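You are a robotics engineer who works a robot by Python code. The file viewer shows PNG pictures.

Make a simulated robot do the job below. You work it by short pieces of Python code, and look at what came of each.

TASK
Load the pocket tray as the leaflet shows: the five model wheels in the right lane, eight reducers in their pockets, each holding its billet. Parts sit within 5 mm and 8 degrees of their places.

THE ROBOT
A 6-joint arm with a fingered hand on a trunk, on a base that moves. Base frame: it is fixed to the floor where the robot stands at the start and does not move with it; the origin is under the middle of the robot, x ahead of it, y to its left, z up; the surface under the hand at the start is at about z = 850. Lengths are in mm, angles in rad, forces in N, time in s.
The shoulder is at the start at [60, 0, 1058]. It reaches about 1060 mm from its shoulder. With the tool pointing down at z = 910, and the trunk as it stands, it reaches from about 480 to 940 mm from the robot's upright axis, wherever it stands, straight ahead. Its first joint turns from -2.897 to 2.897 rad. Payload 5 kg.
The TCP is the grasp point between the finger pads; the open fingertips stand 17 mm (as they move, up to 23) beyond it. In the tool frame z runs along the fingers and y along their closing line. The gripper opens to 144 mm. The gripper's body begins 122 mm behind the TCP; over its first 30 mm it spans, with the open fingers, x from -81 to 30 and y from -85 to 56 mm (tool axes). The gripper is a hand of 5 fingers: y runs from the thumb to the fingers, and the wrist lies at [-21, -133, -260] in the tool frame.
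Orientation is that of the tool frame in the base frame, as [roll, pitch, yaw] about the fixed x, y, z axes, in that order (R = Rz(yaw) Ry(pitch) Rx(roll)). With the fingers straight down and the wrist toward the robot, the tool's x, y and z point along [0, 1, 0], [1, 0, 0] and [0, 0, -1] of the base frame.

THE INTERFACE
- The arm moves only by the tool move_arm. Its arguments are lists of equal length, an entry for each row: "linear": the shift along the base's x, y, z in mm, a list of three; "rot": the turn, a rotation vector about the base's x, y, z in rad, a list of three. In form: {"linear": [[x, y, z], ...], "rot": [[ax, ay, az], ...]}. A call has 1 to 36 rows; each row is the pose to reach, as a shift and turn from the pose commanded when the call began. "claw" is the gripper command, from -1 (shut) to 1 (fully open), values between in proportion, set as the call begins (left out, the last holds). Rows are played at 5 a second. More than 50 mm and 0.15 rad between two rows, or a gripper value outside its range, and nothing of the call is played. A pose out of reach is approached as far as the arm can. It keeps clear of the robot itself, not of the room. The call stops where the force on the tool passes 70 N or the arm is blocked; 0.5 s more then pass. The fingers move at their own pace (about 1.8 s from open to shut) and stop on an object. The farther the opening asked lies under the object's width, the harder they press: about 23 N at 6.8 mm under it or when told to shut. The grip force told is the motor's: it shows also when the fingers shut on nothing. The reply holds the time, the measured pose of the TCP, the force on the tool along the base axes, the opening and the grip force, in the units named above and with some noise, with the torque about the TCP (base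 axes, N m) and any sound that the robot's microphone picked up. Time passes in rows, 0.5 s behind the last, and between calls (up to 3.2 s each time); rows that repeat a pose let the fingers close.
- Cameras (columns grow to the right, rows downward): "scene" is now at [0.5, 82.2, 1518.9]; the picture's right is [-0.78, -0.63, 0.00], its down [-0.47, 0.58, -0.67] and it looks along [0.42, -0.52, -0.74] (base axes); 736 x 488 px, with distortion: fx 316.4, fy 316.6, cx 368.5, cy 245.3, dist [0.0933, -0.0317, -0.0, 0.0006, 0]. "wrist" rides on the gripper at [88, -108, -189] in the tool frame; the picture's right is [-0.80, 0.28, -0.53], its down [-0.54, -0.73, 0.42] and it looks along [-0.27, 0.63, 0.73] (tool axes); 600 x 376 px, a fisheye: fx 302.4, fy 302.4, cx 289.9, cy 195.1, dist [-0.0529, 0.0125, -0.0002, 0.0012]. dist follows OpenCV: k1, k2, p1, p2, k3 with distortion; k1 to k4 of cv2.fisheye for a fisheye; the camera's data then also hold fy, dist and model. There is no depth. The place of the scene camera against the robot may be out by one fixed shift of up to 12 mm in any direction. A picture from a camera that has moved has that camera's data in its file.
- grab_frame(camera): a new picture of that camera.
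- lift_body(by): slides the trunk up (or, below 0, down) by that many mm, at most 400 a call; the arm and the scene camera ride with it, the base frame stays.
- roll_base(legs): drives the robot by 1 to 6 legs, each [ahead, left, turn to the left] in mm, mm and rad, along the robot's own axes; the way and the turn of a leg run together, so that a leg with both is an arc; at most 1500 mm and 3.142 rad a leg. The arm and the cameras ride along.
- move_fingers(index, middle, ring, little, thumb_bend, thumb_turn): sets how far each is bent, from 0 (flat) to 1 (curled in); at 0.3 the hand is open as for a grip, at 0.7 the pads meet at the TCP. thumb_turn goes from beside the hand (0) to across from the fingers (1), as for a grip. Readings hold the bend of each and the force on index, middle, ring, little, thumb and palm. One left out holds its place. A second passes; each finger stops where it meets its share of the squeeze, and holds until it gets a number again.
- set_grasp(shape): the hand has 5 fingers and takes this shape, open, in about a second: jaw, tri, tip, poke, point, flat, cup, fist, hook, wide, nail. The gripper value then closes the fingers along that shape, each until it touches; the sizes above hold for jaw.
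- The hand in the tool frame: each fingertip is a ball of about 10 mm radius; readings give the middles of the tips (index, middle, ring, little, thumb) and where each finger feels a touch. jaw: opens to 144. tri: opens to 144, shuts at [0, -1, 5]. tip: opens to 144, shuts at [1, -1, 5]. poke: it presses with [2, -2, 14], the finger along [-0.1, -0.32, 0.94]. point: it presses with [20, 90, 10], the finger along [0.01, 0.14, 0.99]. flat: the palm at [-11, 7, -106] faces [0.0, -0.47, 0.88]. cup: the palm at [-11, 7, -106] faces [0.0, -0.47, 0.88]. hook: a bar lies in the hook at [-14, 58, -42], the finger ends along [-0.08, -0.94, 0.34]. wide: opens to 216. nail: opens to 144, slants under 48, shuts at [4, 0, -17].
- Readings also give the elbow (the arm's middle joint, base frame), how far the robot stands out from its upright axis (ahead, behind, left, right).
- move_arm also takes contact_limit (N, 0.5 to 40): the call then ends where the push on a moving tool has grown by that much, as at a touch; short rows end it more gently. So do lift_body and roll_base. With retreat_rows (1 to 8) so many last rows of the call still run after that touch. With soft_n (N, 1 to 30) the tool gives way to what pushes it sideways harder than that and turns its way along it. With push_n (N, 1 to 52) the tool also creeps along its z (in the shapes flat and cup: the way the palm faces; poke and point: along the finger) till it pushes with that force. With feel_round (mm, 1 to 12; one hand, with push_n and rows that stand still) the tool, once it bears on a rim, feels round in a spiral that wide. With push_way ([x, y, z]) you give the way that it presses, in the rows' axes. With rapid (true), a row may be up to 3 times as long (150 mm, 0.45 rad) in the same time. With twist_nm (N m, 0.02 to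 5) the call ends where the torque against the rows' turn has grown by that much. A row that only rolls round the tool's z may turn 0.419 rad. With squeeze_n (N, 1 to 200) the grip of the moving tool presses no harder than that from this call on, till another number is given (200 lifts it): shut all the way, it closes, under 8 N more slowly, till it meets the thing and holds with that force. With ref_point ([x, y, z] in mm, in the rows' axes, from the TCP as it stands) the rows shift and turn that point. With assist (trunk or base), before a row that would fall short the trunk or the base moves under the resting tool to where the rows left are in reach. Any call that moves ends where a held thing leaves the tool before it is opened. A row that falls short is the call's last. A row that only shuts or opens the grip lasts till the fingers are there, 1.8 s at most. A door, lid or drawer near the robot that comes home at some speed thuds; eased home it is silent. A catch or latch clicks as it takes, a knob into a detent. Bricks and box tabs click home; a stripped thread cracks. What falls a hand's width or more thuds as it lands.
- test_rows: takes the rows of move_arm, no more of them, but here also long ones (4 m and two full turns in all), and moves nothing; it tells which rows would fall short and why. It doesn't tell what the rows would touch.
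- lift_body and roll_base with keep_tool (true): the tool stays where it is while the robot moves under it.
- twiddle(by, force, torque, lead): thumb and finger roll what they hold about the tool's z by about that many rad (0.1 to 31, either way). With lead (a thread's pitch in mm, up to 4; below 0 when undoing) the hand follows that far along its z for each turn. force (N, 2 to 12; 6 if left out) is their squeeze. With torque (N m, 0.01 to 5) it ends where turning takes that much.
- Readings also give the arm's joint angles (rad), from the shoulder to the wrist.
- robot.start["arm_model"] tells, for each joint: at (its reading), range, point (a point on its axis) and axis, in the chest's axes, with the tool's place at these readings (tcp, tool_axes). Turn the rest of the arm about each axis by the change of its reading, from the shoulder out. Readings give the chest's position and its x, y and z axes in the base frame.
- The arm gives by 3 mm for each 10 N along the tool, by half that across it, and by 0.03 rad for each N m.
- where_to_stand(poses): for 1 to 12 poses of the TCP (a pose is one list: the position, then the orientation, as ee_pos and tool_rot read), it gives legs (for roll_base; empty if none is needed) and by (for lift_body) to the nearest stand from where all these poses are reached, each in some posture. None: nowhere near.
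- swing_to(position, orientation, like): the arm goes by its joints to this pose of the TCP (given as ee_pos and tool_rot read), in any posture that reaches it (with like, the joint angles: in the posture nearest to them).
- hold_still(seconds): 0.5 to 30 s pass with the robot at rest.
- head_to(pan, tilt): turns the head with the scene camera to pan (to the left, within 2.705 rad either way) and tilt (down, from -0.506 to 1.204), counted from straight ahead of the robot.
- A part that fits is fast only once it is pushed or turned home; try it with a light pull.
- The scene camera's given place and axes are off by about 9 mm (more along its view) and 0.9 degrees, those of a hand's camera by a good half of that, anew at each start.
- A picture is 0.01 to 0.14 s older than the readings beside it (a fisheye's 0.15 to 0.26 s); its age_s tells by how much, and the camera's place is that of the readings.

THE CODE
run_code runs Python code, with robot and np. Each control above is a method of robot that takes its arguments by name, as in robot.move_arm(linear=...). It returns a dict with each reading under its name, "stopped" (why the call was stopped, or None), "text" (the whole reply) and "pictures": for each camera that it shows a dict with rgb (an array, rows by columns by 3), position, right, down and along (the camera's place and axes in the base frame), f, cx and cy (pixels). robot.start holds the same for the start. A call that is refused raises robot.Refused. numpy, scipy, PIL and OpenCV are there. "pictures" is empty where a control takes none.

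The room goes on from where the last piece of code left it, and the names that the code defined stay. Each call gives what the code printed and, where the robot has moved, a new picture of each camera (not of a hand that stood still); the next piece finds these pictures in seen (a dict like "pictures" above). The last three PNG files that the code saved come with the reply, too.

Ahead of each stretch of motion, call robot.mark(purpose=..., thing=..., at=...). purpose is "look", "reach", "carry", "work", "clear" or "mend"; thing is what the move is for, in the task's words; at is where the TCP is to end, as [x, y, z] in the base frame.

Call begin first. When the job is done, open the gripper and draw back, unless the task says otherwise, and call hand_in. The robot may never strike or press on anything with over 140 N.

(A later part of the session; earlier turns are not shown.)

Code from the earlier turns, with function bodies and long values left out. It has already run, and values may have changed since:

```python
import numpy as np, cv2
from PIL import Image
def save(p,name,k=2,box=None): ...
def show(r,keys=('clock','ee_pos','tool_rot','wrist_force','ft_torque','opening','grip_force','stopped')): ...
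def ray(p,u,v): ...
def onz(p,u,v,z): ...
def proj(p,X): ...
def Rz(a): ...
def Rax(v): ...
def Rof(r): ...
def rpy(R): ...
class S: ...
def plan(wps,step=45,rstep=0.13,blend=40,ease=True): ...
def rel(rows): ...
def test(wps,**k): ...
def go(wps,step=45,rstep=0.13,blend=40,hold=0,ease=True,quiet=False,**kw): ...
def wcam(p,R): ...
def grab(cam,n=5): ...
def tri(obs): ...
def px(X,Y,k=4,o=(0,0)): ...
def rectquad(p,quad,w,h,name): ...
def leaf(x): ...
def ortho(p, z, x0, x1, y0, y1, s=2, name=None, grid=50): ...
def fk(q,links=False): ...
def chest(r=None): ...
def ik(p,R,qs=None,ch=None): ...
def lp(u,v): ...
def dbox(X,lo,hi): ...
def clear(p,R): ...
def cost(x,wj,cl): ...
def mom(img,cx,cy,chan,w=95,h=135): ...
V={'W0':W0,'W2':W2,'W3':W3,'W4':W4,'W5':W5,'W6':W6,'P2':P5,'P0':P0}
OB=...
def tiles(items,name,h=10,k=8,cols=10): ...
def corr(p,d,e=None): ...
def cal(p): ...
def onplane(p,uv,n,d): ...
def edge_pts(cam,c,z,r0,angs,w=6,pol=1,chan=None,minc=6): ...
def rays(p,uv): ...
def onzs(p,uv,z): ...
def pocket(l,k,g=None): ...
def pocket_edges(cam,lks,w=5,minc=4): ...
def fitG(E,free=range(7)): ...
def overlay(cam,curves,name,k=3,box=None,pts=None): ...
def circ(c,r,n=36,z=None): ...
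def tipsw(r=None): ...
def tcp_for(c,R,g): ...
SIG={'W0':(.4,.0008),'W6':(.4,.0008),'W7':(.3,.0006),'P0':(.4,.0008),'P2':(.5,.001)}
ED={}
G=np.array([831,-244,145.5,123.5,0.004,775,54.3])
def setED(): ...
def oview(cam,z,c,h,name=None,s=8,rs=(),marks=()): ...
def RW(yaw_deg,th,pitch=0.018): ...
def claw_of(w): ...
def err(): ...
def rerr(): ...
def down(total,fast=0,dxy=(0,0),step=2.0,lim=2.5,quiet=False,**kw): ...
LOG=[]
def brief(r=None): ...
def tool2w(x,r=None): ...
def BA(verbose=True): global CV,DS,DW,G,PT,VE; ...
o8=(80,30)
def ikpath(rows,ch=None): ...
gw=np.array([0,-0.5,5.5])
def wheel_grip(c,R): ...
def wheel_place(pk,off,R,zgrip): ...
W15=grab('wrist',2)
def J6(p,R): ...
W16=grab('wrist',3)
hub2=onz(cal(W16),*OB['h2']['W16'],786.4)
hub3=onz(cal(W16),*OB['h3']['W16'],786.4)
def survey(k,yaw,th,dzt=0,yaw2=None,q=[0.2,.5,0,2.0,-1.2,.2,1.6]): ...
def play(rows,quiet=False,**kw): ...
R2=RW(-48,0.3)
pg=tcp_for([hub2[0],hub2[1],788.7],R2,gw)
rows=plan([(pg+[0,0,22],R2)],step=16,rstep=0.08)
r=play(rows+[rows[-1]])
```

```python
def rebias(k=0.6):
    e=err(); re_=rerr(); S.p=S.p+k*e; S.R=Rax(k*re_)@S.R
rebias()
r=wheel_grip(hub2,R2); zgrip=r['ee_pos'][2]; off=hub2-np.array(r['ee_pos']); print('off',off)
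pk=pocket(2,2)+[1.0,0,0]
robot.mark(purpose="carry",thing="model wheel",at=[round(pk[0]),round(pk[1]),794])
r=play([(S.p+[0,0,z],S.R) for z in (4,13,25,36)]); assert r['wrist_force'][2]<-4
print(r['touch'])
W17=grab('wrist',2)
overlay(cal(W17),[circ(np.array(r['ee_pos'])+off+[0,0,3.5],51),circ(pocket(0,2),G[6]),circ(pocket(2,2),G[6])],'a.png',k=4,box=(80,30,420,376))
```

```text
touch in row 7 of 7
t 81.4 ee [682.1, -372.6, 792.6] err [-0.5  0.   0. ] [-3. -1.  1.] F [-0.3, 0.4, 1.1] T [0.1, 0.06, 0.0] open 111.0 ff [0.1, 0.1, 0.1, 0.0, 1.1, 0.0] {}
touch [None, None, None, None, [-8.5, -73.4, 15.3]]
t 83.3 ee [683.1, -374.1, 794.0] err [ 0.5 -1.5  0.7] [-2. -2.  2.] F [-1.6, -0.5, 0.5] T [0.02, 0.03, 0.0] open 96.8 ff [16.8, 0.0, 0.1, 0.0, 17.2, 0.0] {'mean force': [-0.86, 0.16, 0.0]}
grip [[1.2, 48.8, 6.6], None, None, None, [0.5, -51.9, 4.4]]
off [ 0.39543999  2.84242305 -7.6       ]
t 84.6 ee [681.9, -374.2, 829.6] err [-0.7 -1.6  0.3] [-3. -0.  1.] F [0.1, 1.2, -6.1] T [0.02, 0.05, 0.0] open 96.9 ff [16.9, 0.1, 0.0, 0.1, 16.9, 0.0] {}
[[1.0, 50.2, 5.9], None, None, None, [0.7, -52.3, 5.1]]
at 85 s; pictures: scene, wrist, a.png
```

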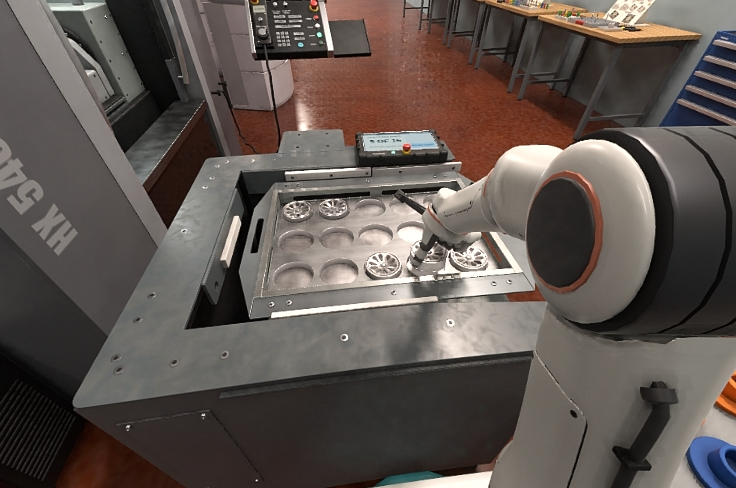

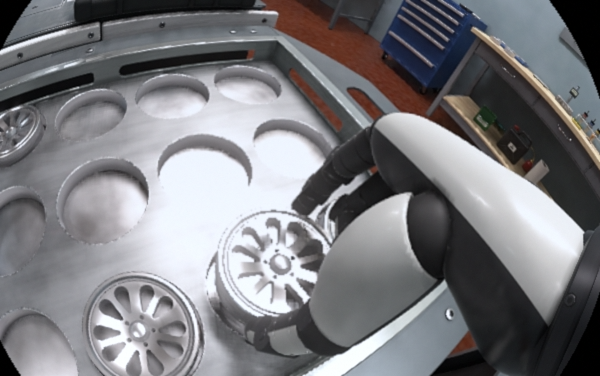

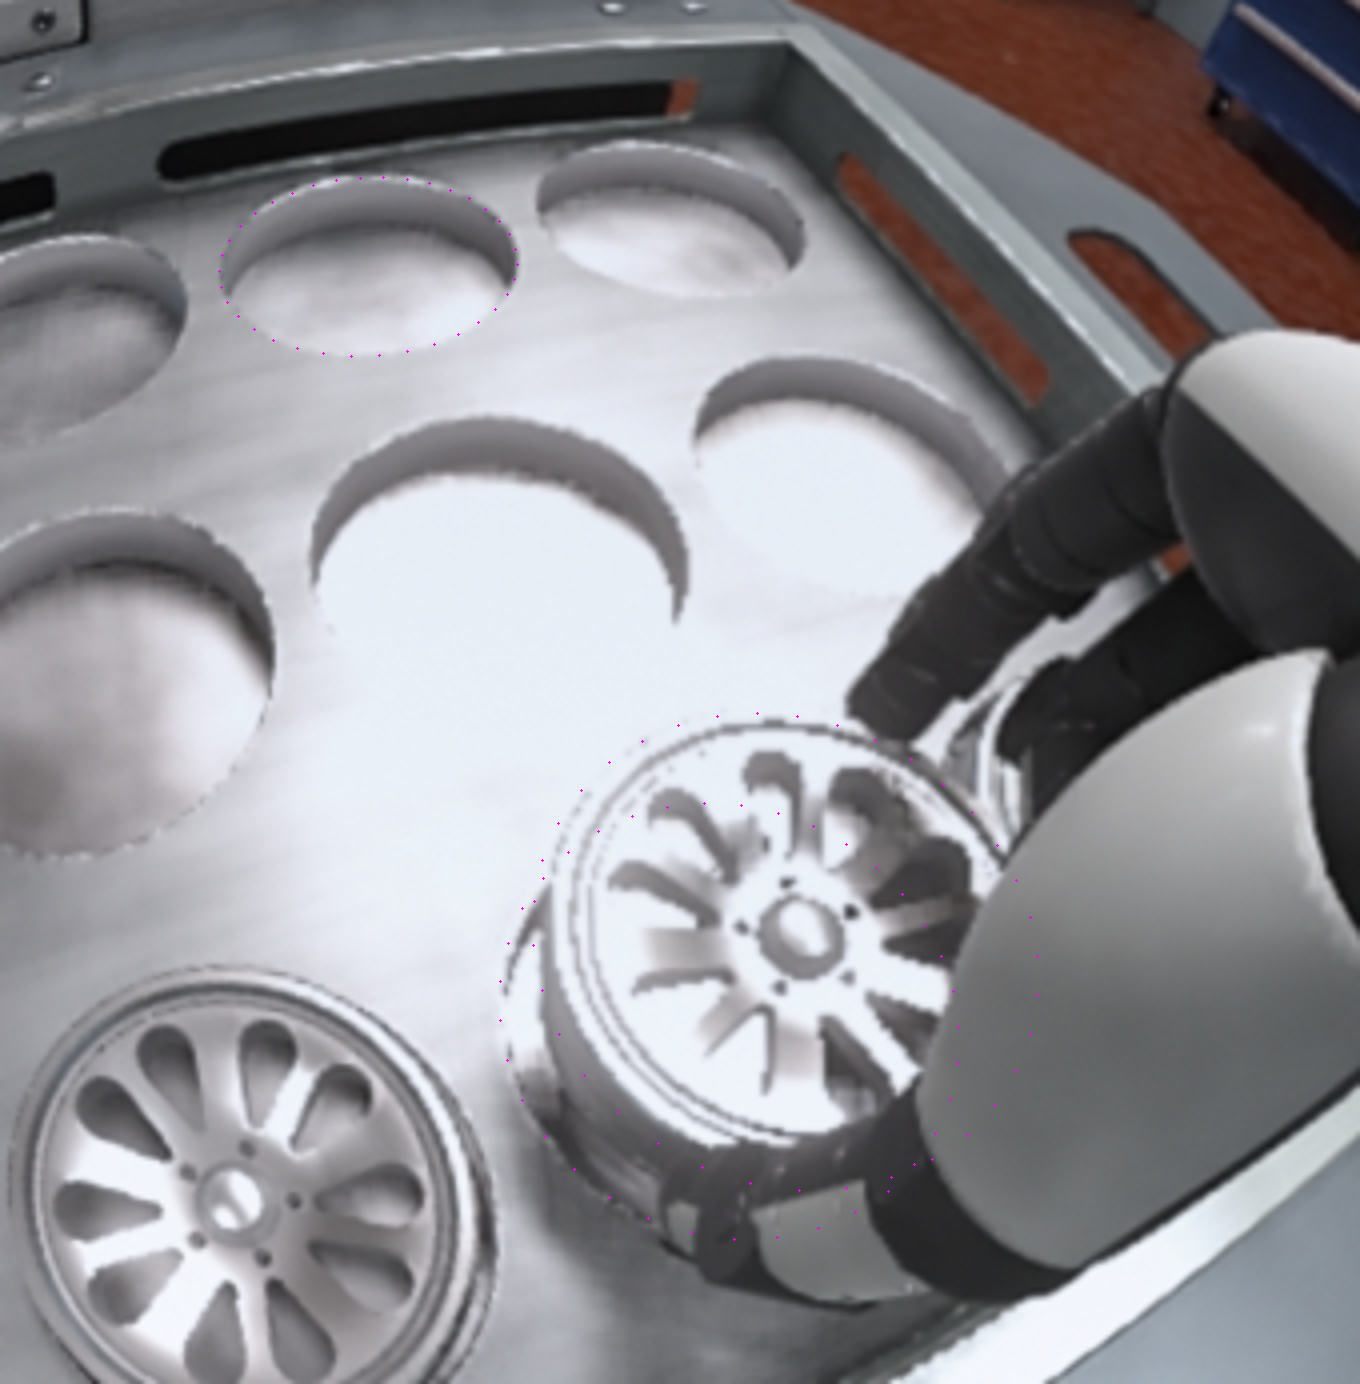

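```python
hub=onz(cal(W17),*px(802,937,4,o8),786.4+r['ee_pos'][2]-zgrip); off=hub-np.array(r['ee_pos']); print(off.round(1))
R2b=RW(-38,0.3); off2=Rz(np.radians(10))@off
t=pk[:2]-off2[:2]; ikpath(plan([([t[0],t[1],838],R2b),([t[0],t[1],794],R2b)]))
r=wheel_place(pk,off2,R2b,zgrip)
W18=grab('wrist',2)
overlay(cal(W18),[circ(pk,51,z=790),circ(pk,G[6])],'a.png',k=4,box=(80,30,420,376))
```

```text
[ 0.5  0.6 -7.6]
ik err 0.0 max step [0.   0.14 0.   0.24 0.12 0.1  0.15] min [ 0.11  0.25  0.    0.79 -0.97  0.33  0.58] max [ 0.12  1.05  0.    2.02 -0.39  0.74  1.51]
t 87.1 ee [970.3, -368.9, 831.6] err [-2.3  2.7  3.6] [3. 5. 1.] F [0.7, -0.2, -6.8] T [-0.04, 0.02, -0.02] open 96.0 ff [17.2, 0.0, 0.1, 0.0, 16.9, 0.1] {}
touch in row 12 of 12
t 90.5 ee [973.6, -372.6, 794.3] err [ 1. -1.  0.] [ 2.  0. -2.] F [-0.2, -0.6, -5.3] T [-0.04, -0.06, -0.04] open 96.1 ff [17.3, 0.0, 0.0, 0.1, 17.3, 0.0] {}
height over grip 0.3 target [ 972.6 -371.6] [[1.8, 49.3, 6.1], None, None, None, [1.4, -51.8, 5.1]]
at 90 s; pictures: scene, wrist, a.png
```

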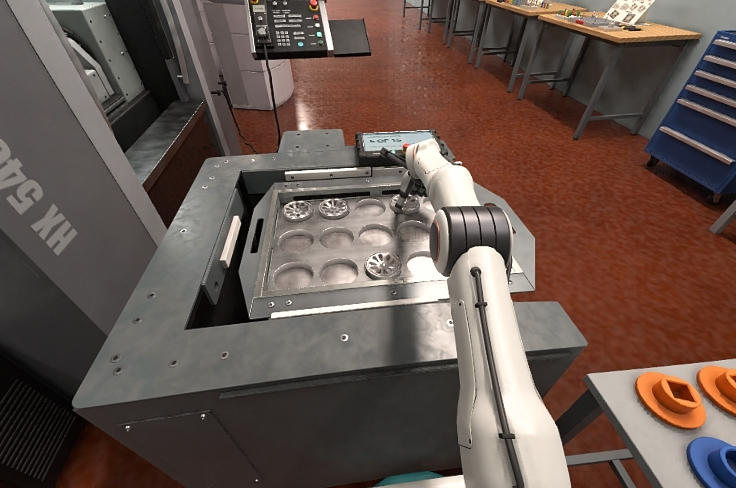

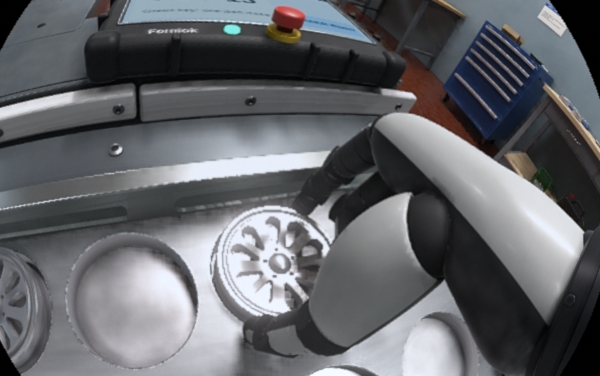

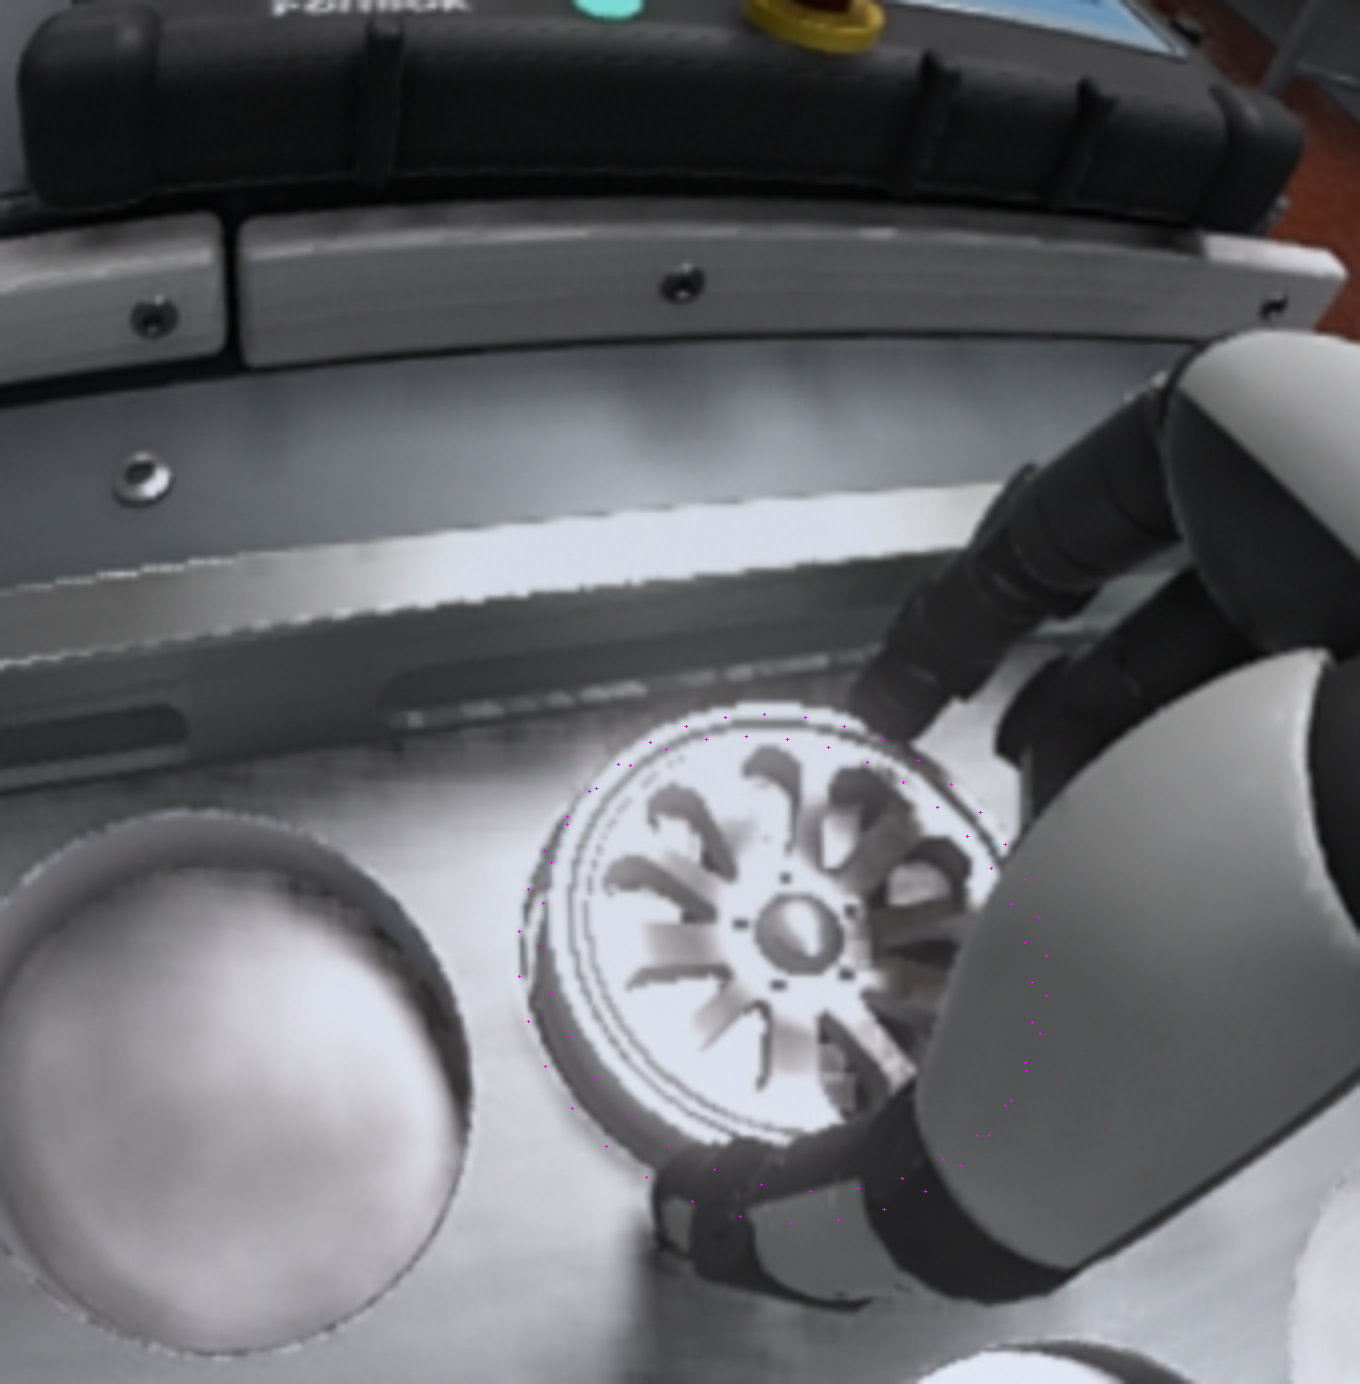

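```python
def release(w,thing,dz=0.3,n=2):
    robot.mark(purpose="clear",thing=thing,at=(S.p+[0,0,45]).round().tolist())
    return play([(S.p+[0,0,dz],S.R)]*n,claw=claw_of(w))
release(110,"model wheel")
R3=RW(-38,0.3); pg=tcp_for([hub3[0],hub3[1],788.7],R3,gw)
robot.mark(purpose="reach",thing="model wheel",at=pg.round().tolist())
rows=plan([(S.p+[0,0,48],S.R),(pg+[0,0,48],R3),(pg+[0,0,21],R3)],step=38,blend=20); ikpath(rows)
r=play(rows)
r=wheel_grip(hub3,R3); zgrip=r['ee_pos'][2]; off=hub3-np.array(r['ee_pos']); print('off',off)
pk=pocket(2,3)+[0.7,0,0]
robot.mark(purpose="carry",thing="model wheel",at=[round(pk[0]),round(pk[1]),794])
r=play([(S.p+[0,0,z],S.R) for z in (4,13,25,36)]); assert r['wrist_force'][2]<-4
off=np.array([off[0]*.5+.3,off[1]*.5-.3,0])
r=wheel_place(pk,off,R3,zgrip)
W19=grab('wrist',2)
overlay(cal(W19),[circ(pk,51,z=790),circ(pk,G[6])],'a.png',k=3,box=(80,30,420,376))
```

```text
t 92.2 ee [973.7, -372.4, 794.1] err [ 1.1 -0.8 -0.5] [ 3.  0. -1.] F [-0.2, -0.1, 0.6] T [0.0, -0.03, 0.0] open 114.5 ff [0.0, 0.1, 0.0, 0.0, 0.0, 0.1] {}
ik err 0.0 max step [0.03 0.14 0.   0.24 0.11 0.11 0.14] min [-0.09  0.18  0.    0.78 -1.17  0.33  0.58] max [ 0.11  1.04  0.    2.11 -0.4   0.74  1.75]
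t 95.8 ee [682.7, -250.2, 815.5] err [-0.  -0.4  0.5] [ 2. -0. -2.] F [0.3, 0.4, 0.0] T [0.0, 0.02, -0.03] open 114.6 ff [0.0, 0.0, 0.0, 0.1, 0.0, 0.0] {}
touch in row 7 of 7
t 97.7 ee [683.0, -251.7, 792.2] err [ 0.3 -1.9  0. ] [2. 5. 0.] F [-0.3, -0.3, 1.1] T [0.1, 0.1, 0.03] open 114.3 ff [0.0, 0.0, 0.0, 0.0, 1.5, 0.0] {}
touch [None, None, None, None, [-7.3, -74.7, 15.3]]
t 99.6 ee [683.1, -250.1, 792.8] err [ 0.4 -0.3 -0.1] [2. 0. 0.] F [-0.9, 0.8, 0.7] T [0.06, 0.06, 0.02] open 99.0 ff [15.2, 0.0, 0.0, 0.0, 18.1, 0.0] {'mean force': [-1.79, 0.82, 0.65]}
grip [[0.3, 49.0, 5.5], None, None, None, [-0.5, -52.5, 6.0]]
off [ 0.31853516  1.83750847 -6.4       ]
t 100.9 ee [682.7, -252.5, 829.0] err [-0.  -2.7  0.1] [-2.  1. -2.] F [-0.4, -0.3, -6.1] T [-0.02, -0.01, -0.01] open 98.5 ff [15.9, 0.1, 0.0, 0.0, 16.0, 0.1] {}
t 103.4 ee [972.0, -247.4, 825.5] err [ 0.   0.7 -1.3] [ 2.  4. -3.] F [0.9, 0.7, -6.5] T [0.0, 0.03, -0.01] open 98.4 ff [15.7, 0.0, 0.1, 0.1, 15.8, 0.0] {}
touch in row 12 of 12
t 106.2 ee [974.3, -248.7, 793.2] err [ 2.3 -0.6  0. ] [-0.  2. -1.] F [-0.7, 1.2, -4.8] T [-0.04, -0.05, 0.0] open 97.9 ff [15.5, 0.0, 0.1, 0.0, 16.3, 0.0] {}
height over grip 0.4 target [ 972.  -248.1] [[-0.1, 50.4, 6.1], None, None, None, [-1.0, -51.3, 4.1]]
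at 106 s; pictures: scene, wrist, a.png
```

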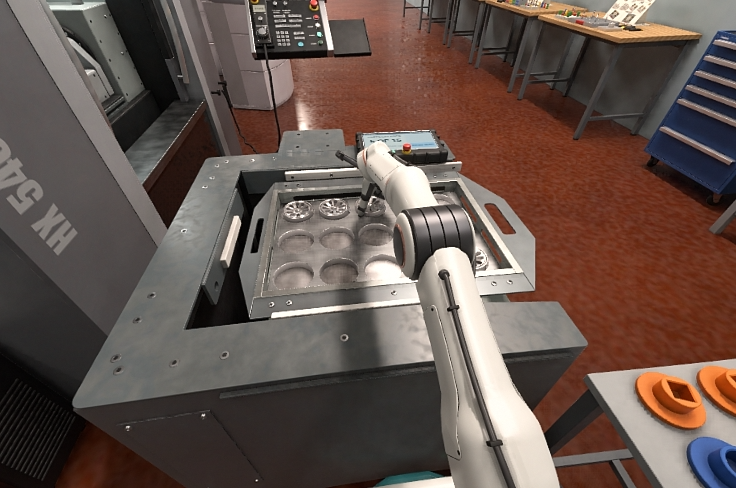

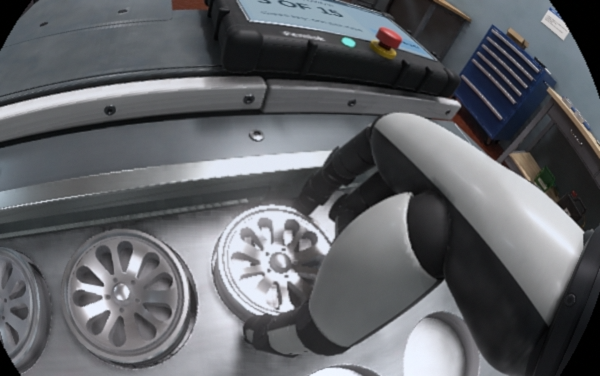

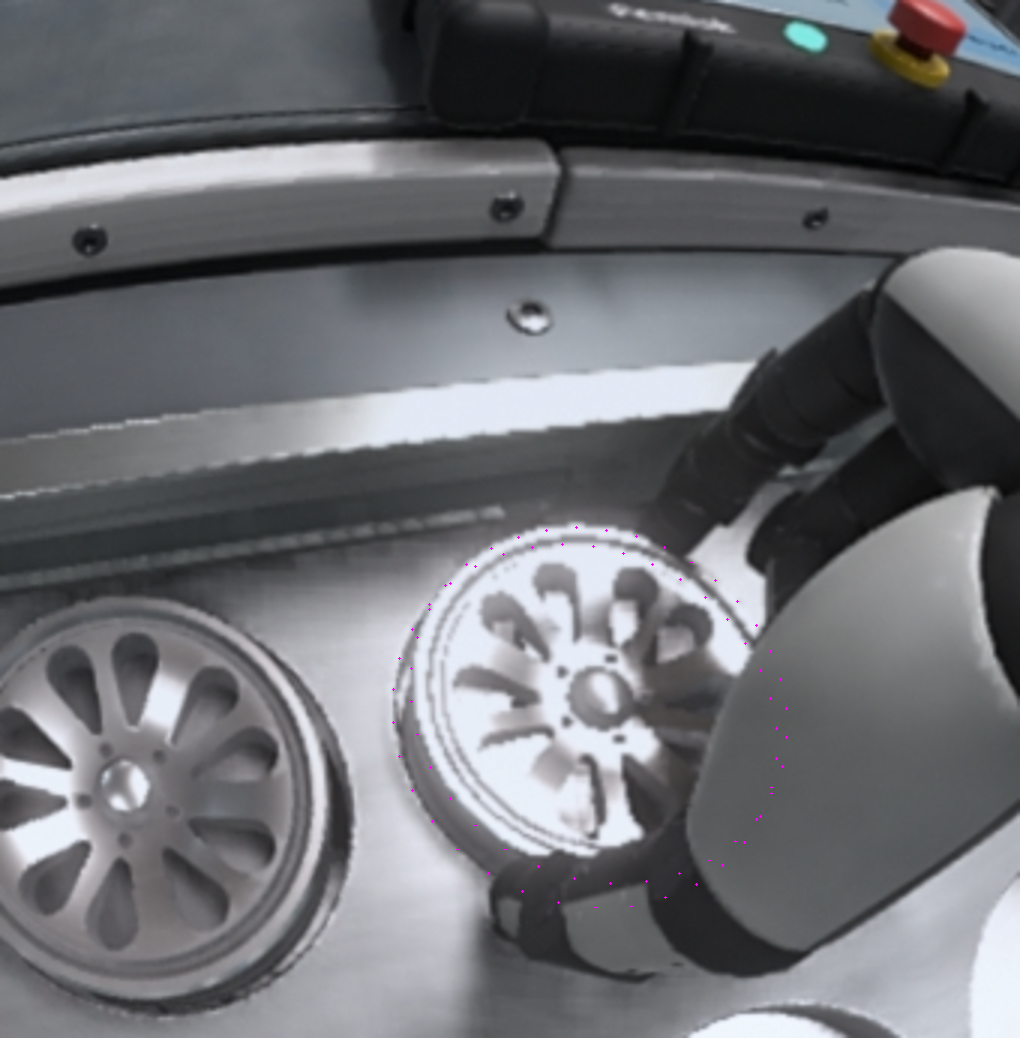

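```python
release(110,"model wheel")
R1=RW(44,-0.47); R1b=RW(35,-0.47); hub1=PT['h1'].copy(); hub1[:2]=(hub1[:2]+pocket(0,1)[:2])/2; print(hub1)
pg=tcp_for([hub1[0],hub1[1],788.7],R1,gw)
rows=plan([(S.p+[0,0,55],S.R),(pg+[0,0,62],R1),(pg+[0,0,26],R1)],step=38,blend=20); ikpath(rows)
pd_=tcp_for(pocket(2,1)+[0,0,13.4],R1b,gw)
print(robot.test_rows(**rel(rows+[(pg,R1),(pg+[0,0,44],R1),(pd_+[0,0,44],R1b),(pd_,R1b)]))['text'][:300])
robot.mark(purpose="reach",thing="model wheel",at=pg.round().tolist())
r=play(rows+[rows[-1]]); print(r['joint angles'],tipsw()[[0,4]].round(1))
W20=grab('wrist',2)
overlay(cal(W20),[circ(hub1,51,z=790),circ(pocket(0,1),G[6]),circ(pocket(0,2),G[6]),circ(pocket(1,1),G[6]),circ(pocket(1,2),G[6]),[hub1]],'a.png',k=4,box=(80,30,420,376))
```

```text
t 107.9 ee [974.3, -248.7, 793.7] err [ 2.3 -0.6  0.2] [ 1. -0. -3.] F [-0.2, -0.2, -1.0] T [-0.04, 0.0, 0.03] open 114.2 ff [0.0, 0.0, 0.0, 0.0, 0.0, 0.0] {}
[ 683.55497166 -494.52280229  786.45953611]
ik err 0.0 max step [0.06 0.09 0.   0.15 0.27 0.12 0.41] min [-0.06  0.3   0.    0.81 -0.58  0.3  -2.52] max [0.49 1.02 0.   1.92 1.01 0.81 0.85]
every row is in reach
fingertips at the last pose, as now bent (base frame): [[1027.0, -459.0, 792.0], [955.0, -481.0, 860.0], [960.0, -496.0, 881.0], [964.0, -507.0, 897.0], [917.0, -534.0, 790.0]]
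t 111.8 ee [683.8, -494.9, 820.3] err [ 1.7 -2.5  0.7] [ 4.  2. -2.] F [0.5, 0.7, -0.1] T [0.0, -0.02, 0.0] open 114.2 ff [0.0, 0.0, 0.1, 0.0, 0.0, 0.1] {}
[0.494, 0.349, 0.0, 1.906, 0.991, 0.639, -2.508] [[ 733.2 -452.5  816.7]
 [ 635.5 -543.8  815.6]]
at 112 s; pictures: scene, wrist, a.png
```

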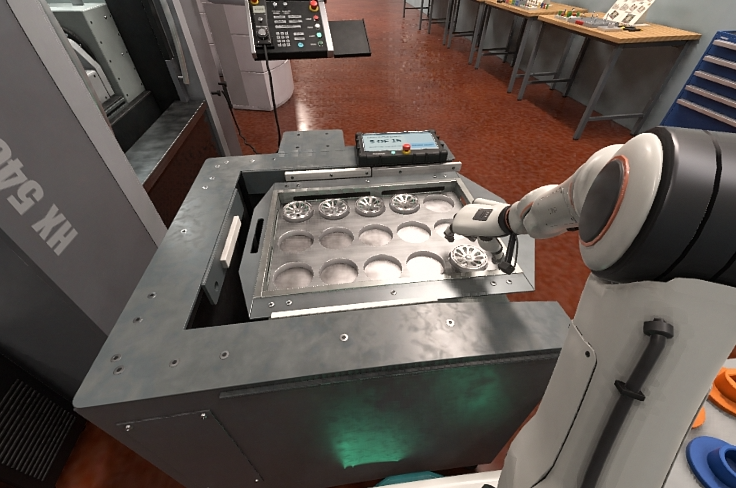

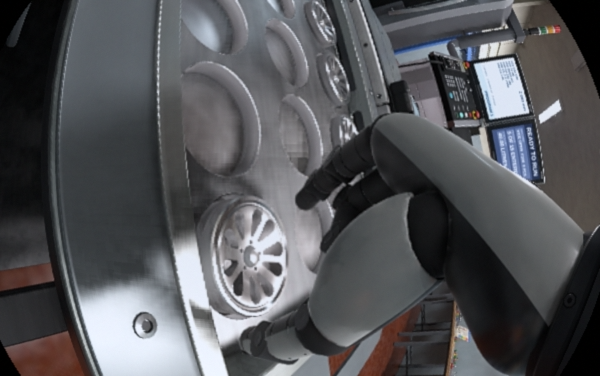

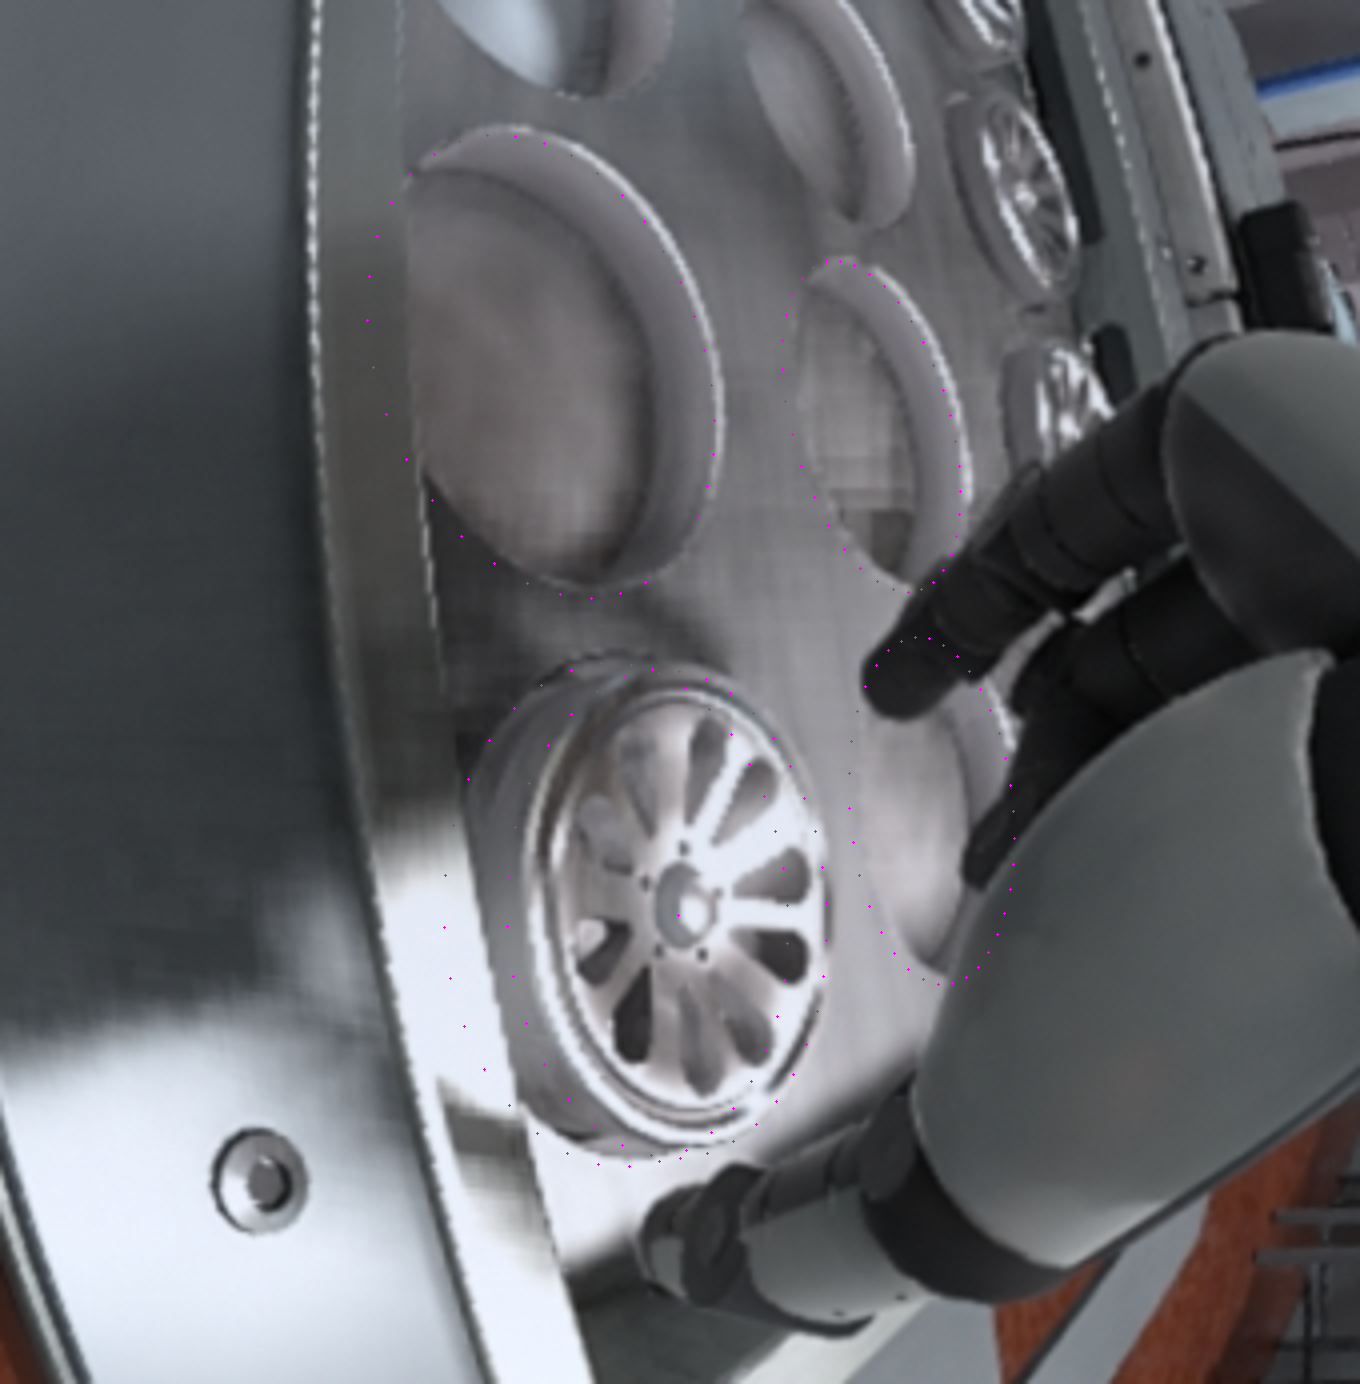

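```python
V['W20']=W20; SIG['W20']=(.7,.0012)
OB['n2']['W20']=px(262,1181,4,o8); OB['h1']['W20']=px(684,908,4,o8); OB['r3']['W20']=px(1196,264,4,o8); OB['r4']['W20']=px(1143,59,4,o8)
V['W15']=W15; V['W18']=W18; V['W19']=W19
for v in('W15','W18','W19'): SIG[v]=(.5,.001)
for f,uv in {'r5':(99,302),'r4':(682,275),'r3':(1125,301),'f4':(167,448)}.items(): OB[f]['W15']=px(*uv,4,o8)
for f,uv in {'r3':(155,317),'r2':(683,284),'r1':(1273,307),'f3':(143,478)}.items(): OB[f]['W18']=px(*uv,4,o8)
for f,uv in {'r4':(90,240),'r3':(507,207),'r2':(816,217),'f3':(530,316)}.items(): OB[f]['W19']=px(*uv,3,o8)
ED['W16']=[(l,k,uv) for _,l,k,uv,_ in pocket_edges(cal(W16),[(1,2),(1,3),(1,4),(2,1),(2,2),(2,3)],w=4,minc=5)]
ED['W20']=[(l,k,edge_pts(cal(W20),pocket(l,k),G[5],G[6]+1,np.radians(np.arange(-10,70,5)),w=5,minc=4)) for l,k in [(0,2),(1,2),(1,3)]]
del V['P16']
BA(); print(PT['h1'],pocket(0,1),pocket(2,1))
```

```text
DW [ 1.9276 -1.099   0.6479 -0.003   0.0057 -0.0032] sd [0.5957 0.5666 0.5388 0.0008 0.0008 0.0008]
DS [-5.1784  6.2813 20.6008  0.0164  0.0145  0.0129]
G [ 829.144 -247.365  144.224  123.587    0.001  774.961   54.618] sd [0.62 0.55 0.33 0.15 0.   0.57 0.18]
W0 rms 0.34 [ 0.2697 -0.6152  0.039  -0.0013 -0.0001  0.0004] [('n2', [0.1, -1.2])]
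W2 rms 0.28 [-1.062   2.1661  0.0167  0.0015 -0.0009  0.0019] []
W2e edge med 0.04 mad 0.47
W3 rms 0.37 [-0.6096 -0.8927 -0.2124 -0.      0.001   0.0029] [('Lx1', [-1.0, -0.9]), ('Lb2', [0.0, -1.1])]
W4 rms 0.25 [ 0.0911 -0.0262 -0.2773  0.001  -0.0011 -0.0003] []
W5 rms 0.1 [-0.8361  0.0541  0.3735 -0.0011 -0.     -0.0008] []
W6 rms 0.3 [ 0.0396 -0.0386  0.117  -0.0001 -0.0001 -0.0006] [('h1', [0.9, -0.4])]
W6e edge med 0.02 mad 0.75
P2 rms 0.29 [ 0.2806  0.0679  0.0062 -0.     -0.0011 -0.    ] [('h5', [-0.9, 1.1])]
P2e edge med 0.04 mad 0.78
P0 rms 0.23 [-0.1453  0.0895 -0.0058  0.0004  0.0004 -0.    ] []
W7 rms 0.32 [-0.5129 -0.3216 -0.2536 -0.0002  0.0007 -0.0009] []
W7e edge med 0.24 mad 0.75
W8 rms 0.49 [ 0.3237  0.2423  0.2204  0.0002 -0.0007  0.0004] []
W8e edge med -0.26 mad 0.9
W9 rms 0.24 [ 0.0683 -0.0924  0.1702  0.0001 -0.0004 -0.0002] []
W9e edge med -0.33 mad 0.77
W10 rms 0.17 [-0.0466  1.0678 -0.3636  0.0007  0.0003  0.0004] []
W11 rms 0.19 [ 0.0956 -0.1    -0.0293  0.     -0.     -0.0001] []
W16 rms 0.26 [ 0.4625 -0.0344  0.3583 -0.0002 -0.0008  0.0008] []
W16e edge med -0.45 mad 0.68
W20 rms 0.23 [-0.4041 -0.338  -0.2418 -0.0002  0.0005 -0.0023] []
W20e edge med -0.21 mad 0.56
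W15 rms 0.14 [-0.4033  0.1676 -0.0516  0.0002  0.0003 -0.0001] []
W18 rms 0.36 [-0.4191  0.5712 -0.1353 -0.      0.0003  0.0002] []
W19 rms 0.3 [ 0.7819 -0.1279  0.4587 -0.0002 -0.0007 -0.0001] []
[ 683.33411365 -493.53077434  786.71782763] [ 685.09309501 -494.64050928  774.96064325] [ 973.54190401 -494.43747726  774.96064325]
at 112 s; pictures: none, as the robot has not moved
```

```python
rebias(0.7); hub1=PT['h1'].copy()
r=wheel_grip(hub1+[0.7,-0.3,0],R1); zgrip=r['ee_pos'][2]; off=hub1-np.array(r['ee_pos']); print('off',off)
pk=pocket(2,1)
robot.mark(purpose="carry",thing="model wheel",at=[round(pk[0]),round(pk[1]),794])
r=play([(S.p+[0,0,z],S.R) for z in (4,13,25,36)]); assert r['wrist_force'][2]<-4
print(r['touch'])
W21=grab('wrist',2)
overlay(cal(W21),[circ(np.array(r['ee_pos'])+off+[0,0,4],51),circ(pocket(0,1),G[6]),circ(pocket(0,2),G[6]),[np.array(r['ee_pos'])+off]],'a.png',k=4,box=(80,30,420,376))
```

```text
t 114.0 ee [682.7, -493.7, 792.5] err [ 0.1 -1.9  2.9] [-9. -4. -3.] F [-1.4, -0.2, 1.0] T [-0.09, 0.11, 0.02] open 113.8 ff [0.0, 0.0, 0.1, 0.0, 1.8, 0.1] {}
touch [None, None, None, None, [4.4, -76.3, 15.6]]
t 115.8 ee [682.3, -492.6, 793.2] err [-0.3 -0.8  2.9] [-10.   0.  -4.] F [-1.3, -0.7, 2.1] T [-0.19, 0.17, -0.02] open 97.2 ff [17.0, 0.1, 0.1, 0.0, 19.3, 0.0] {'mean force': [-0.08, -0.17, 1.64]}
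grip [[1.3, 51.2, 4.5], None, None, None, [-0.5, -52.9, 5.8]]
off [ 1.03411365 -0.93077434 -6.48217237]
t 117.7 ee [684.6, -491.0, 826.5] err [2.  0.8 0.2] [-5. -6. -3.] F [-0.1, 0.1, -6.2] T [-0.04, -0.03, 0.01] open 97.2 ff [16.6, 0.1, 0.0, 0.0, 16.9, 0.0] {}
[[0.5, 51.7, 5.0], None, None, None, [1.7, -51.4, 3.5]]
at 118 s; pictures: scene, wrist, a.png
```

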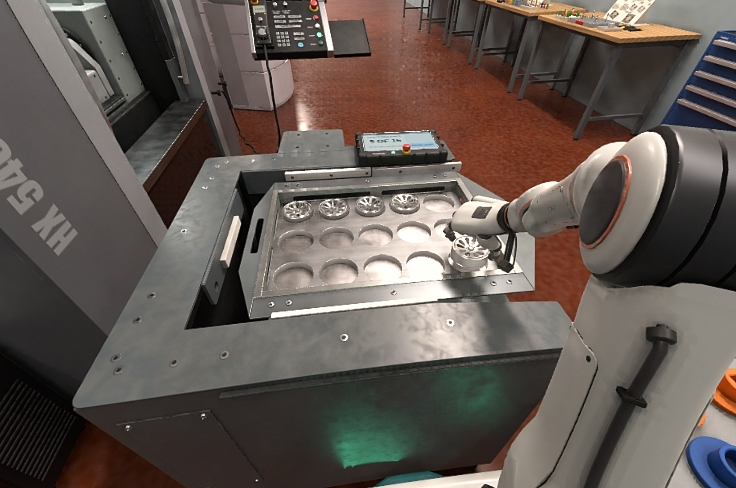

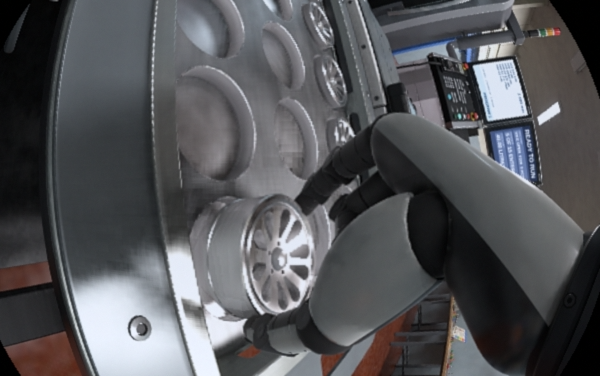

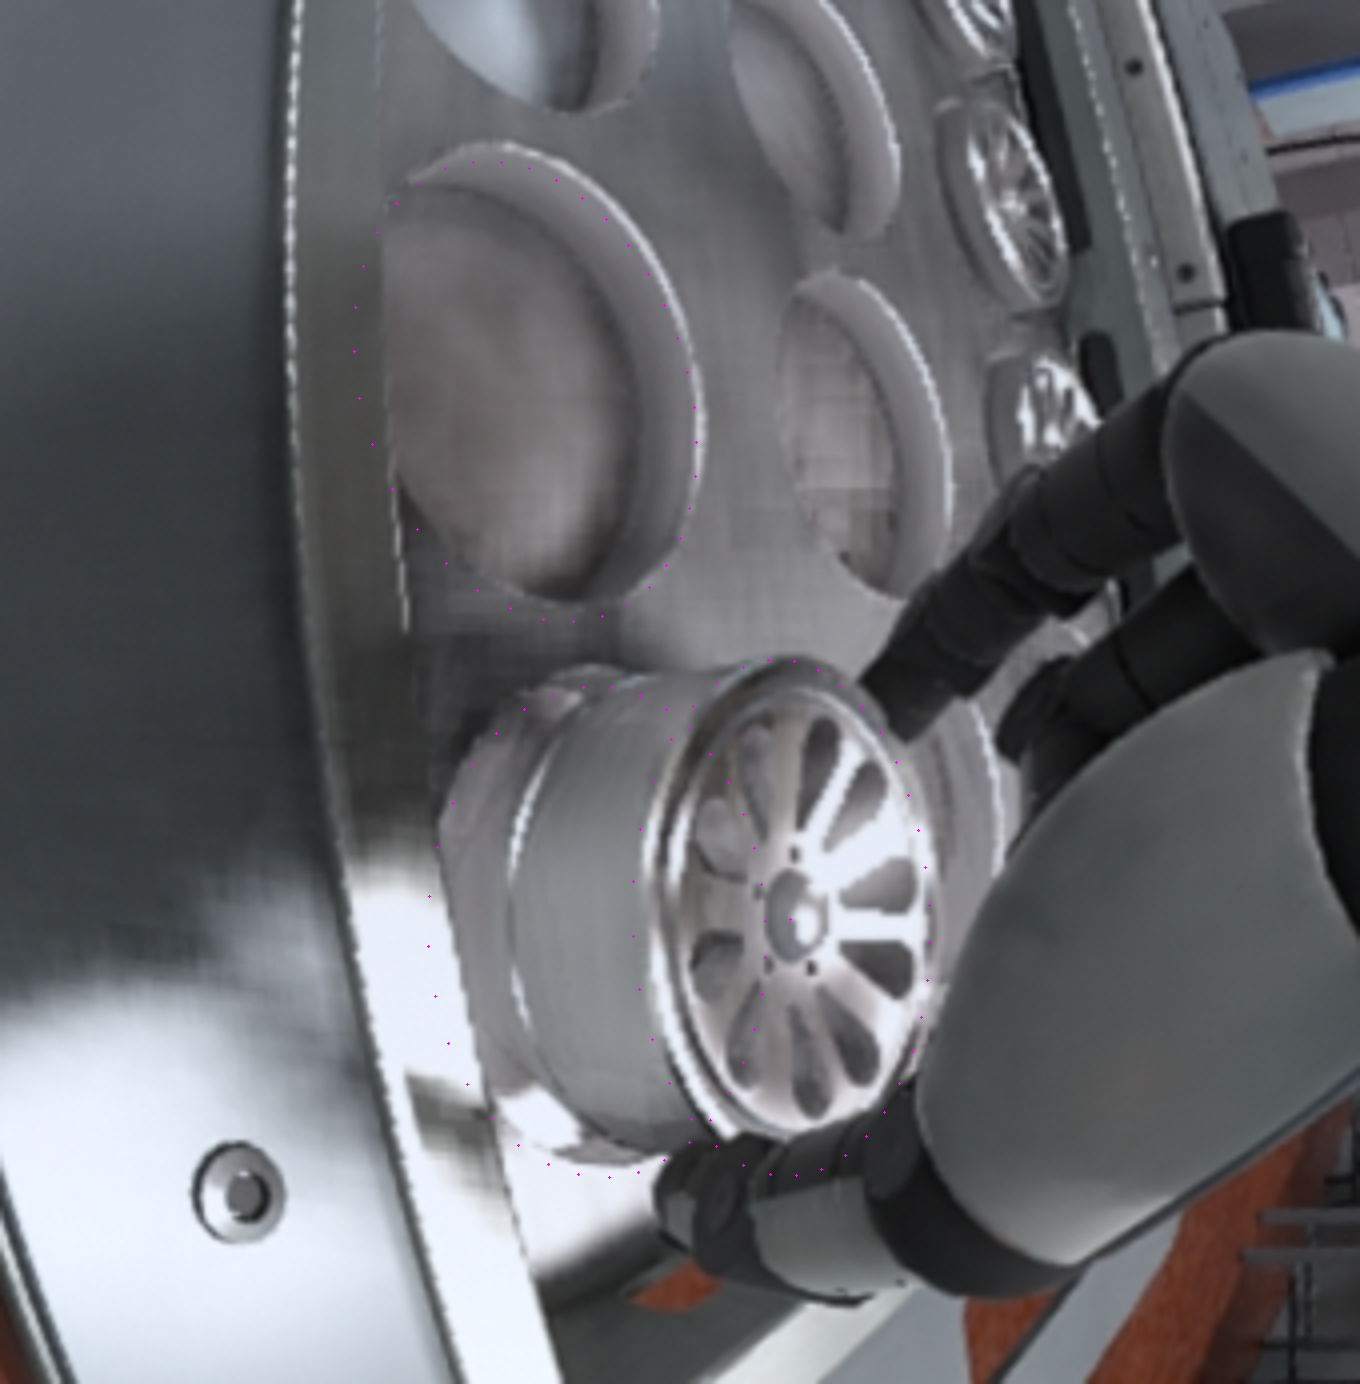

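```python
hub=onz(cal(W21),*px(797,914,4,o8),786.7+r['ee_pos'][2]-zgrip); offp=hub-np.array(r['ee_pos']); print(offp.round(1))
off=(off+offp)/2; off2=Rz(np.radians(-9))@off
r=wheel_place(pk-[0.8,0,0],off2,R1b,zgrip); print(r['joint angles'])
W22=grab('wrist',2)
overlay(cal(W22),[circ(pk,51,z=790),circ(pk,G[6])],'a.png',k=3,box=(80,30,420,376))
```

```text
[ 3.7 -0.5 -6.5]
t 120.3 ee [972.6, -496.1, 827.0] err [ 2.1 -2.7 -0.2] [-4.  3.  2.] F [0.6, 0.0, -6.6] T [-0.03, -0.01, 0.0] open 95.4 ff [16.9, 0.1, 0.1, 0.1, 16.8, 0.0] {}
touch in row 7 of 12
t 122.1 ee [970.0, -493.9, 813.6] err [-0.5 -0.5  0. ] [-5.  2. -0.] F [1.1, 0.4, -3.5] T [-0.08, 0.08, -0.01] open 95.3 ff [16.4, 0.0, 0.1, 0.0, 16.5, 0.1] {}
height over grip 20.4 target [ 970.5 -493.4] [[1.0, 50.0, 4.8], None, None, None, [1.4, -49.5, 4.0]]
[0.278, 1.176, 0.0, 0.522, 0.164, 0.84, -1.464]
at 122 s; pictures: scene, wrist, a.png
```

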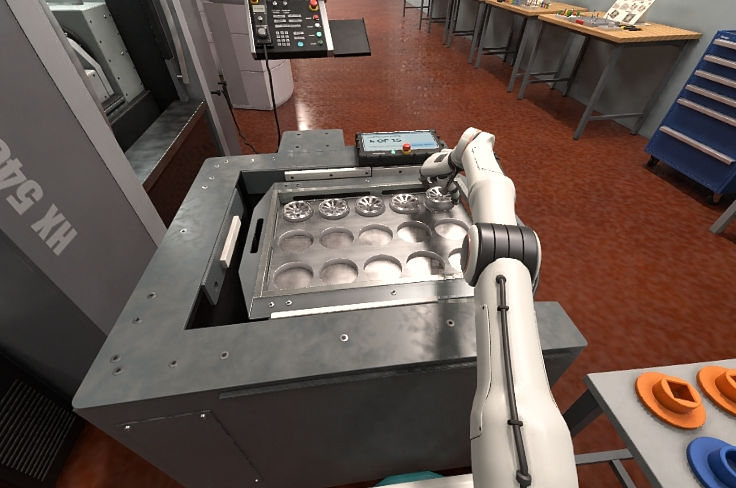

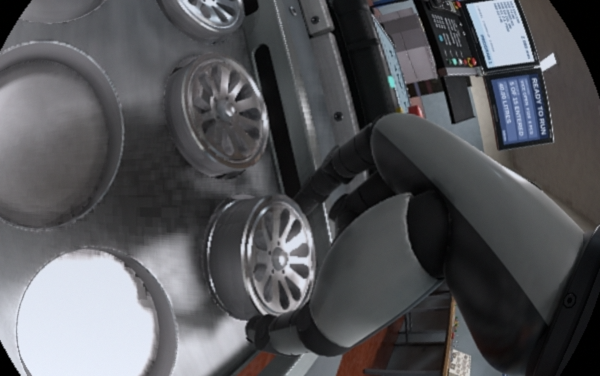

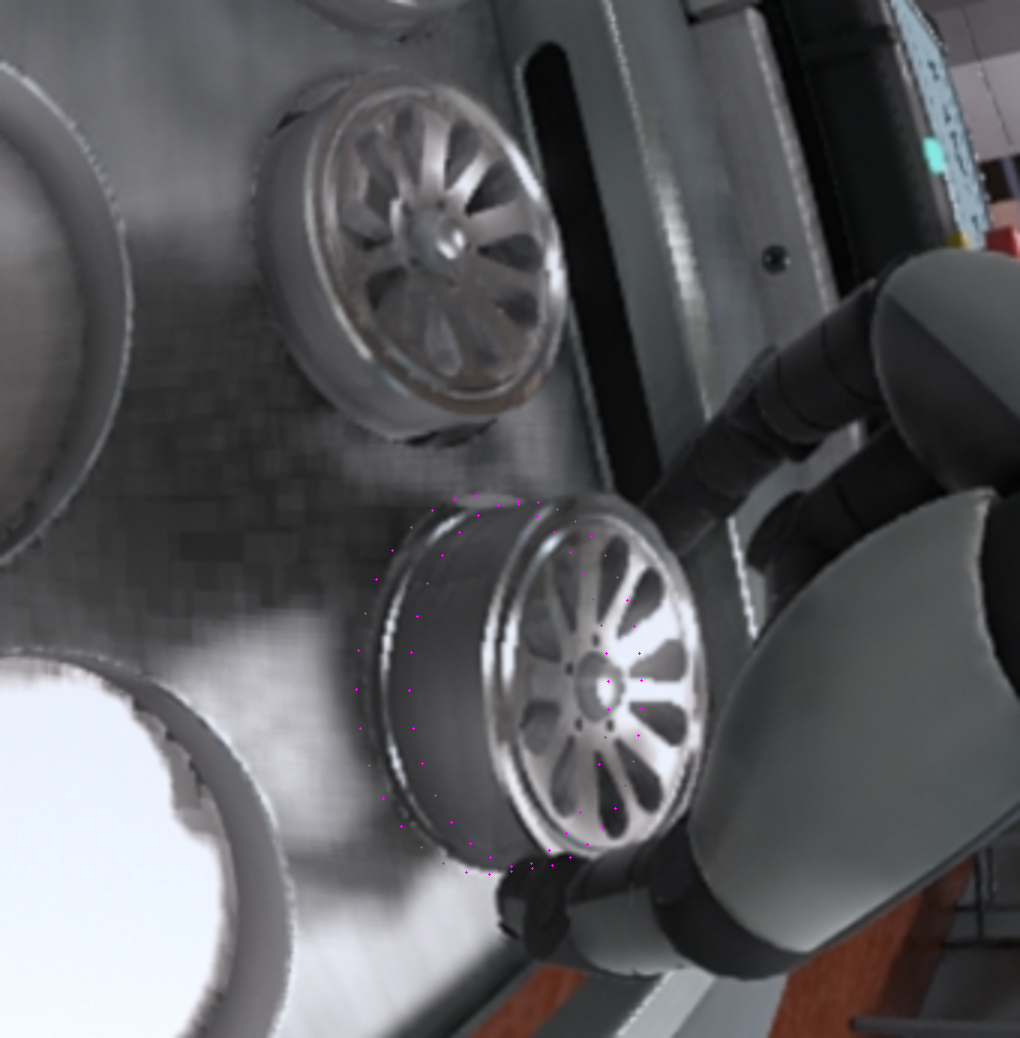

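```python
W22=grab('wrist',4); c_=cal(W22)
im=np.hstack([oview(c_,775,pk,80,s=5,rs=(54.6,)),oview(c_,775,pocket(1,1),80,s=5,rs=(54.6,))])
Image.fromarray((255*(im/255.)**0.6).astype(np.uint8)).save('a.png')
print(onz(c_,*px(601,687,3,o8),786.7+20.4))
```

```text
[ 975.90332431 -496.10854577  807.1       ]
at 122 s; pictures: a.png
```

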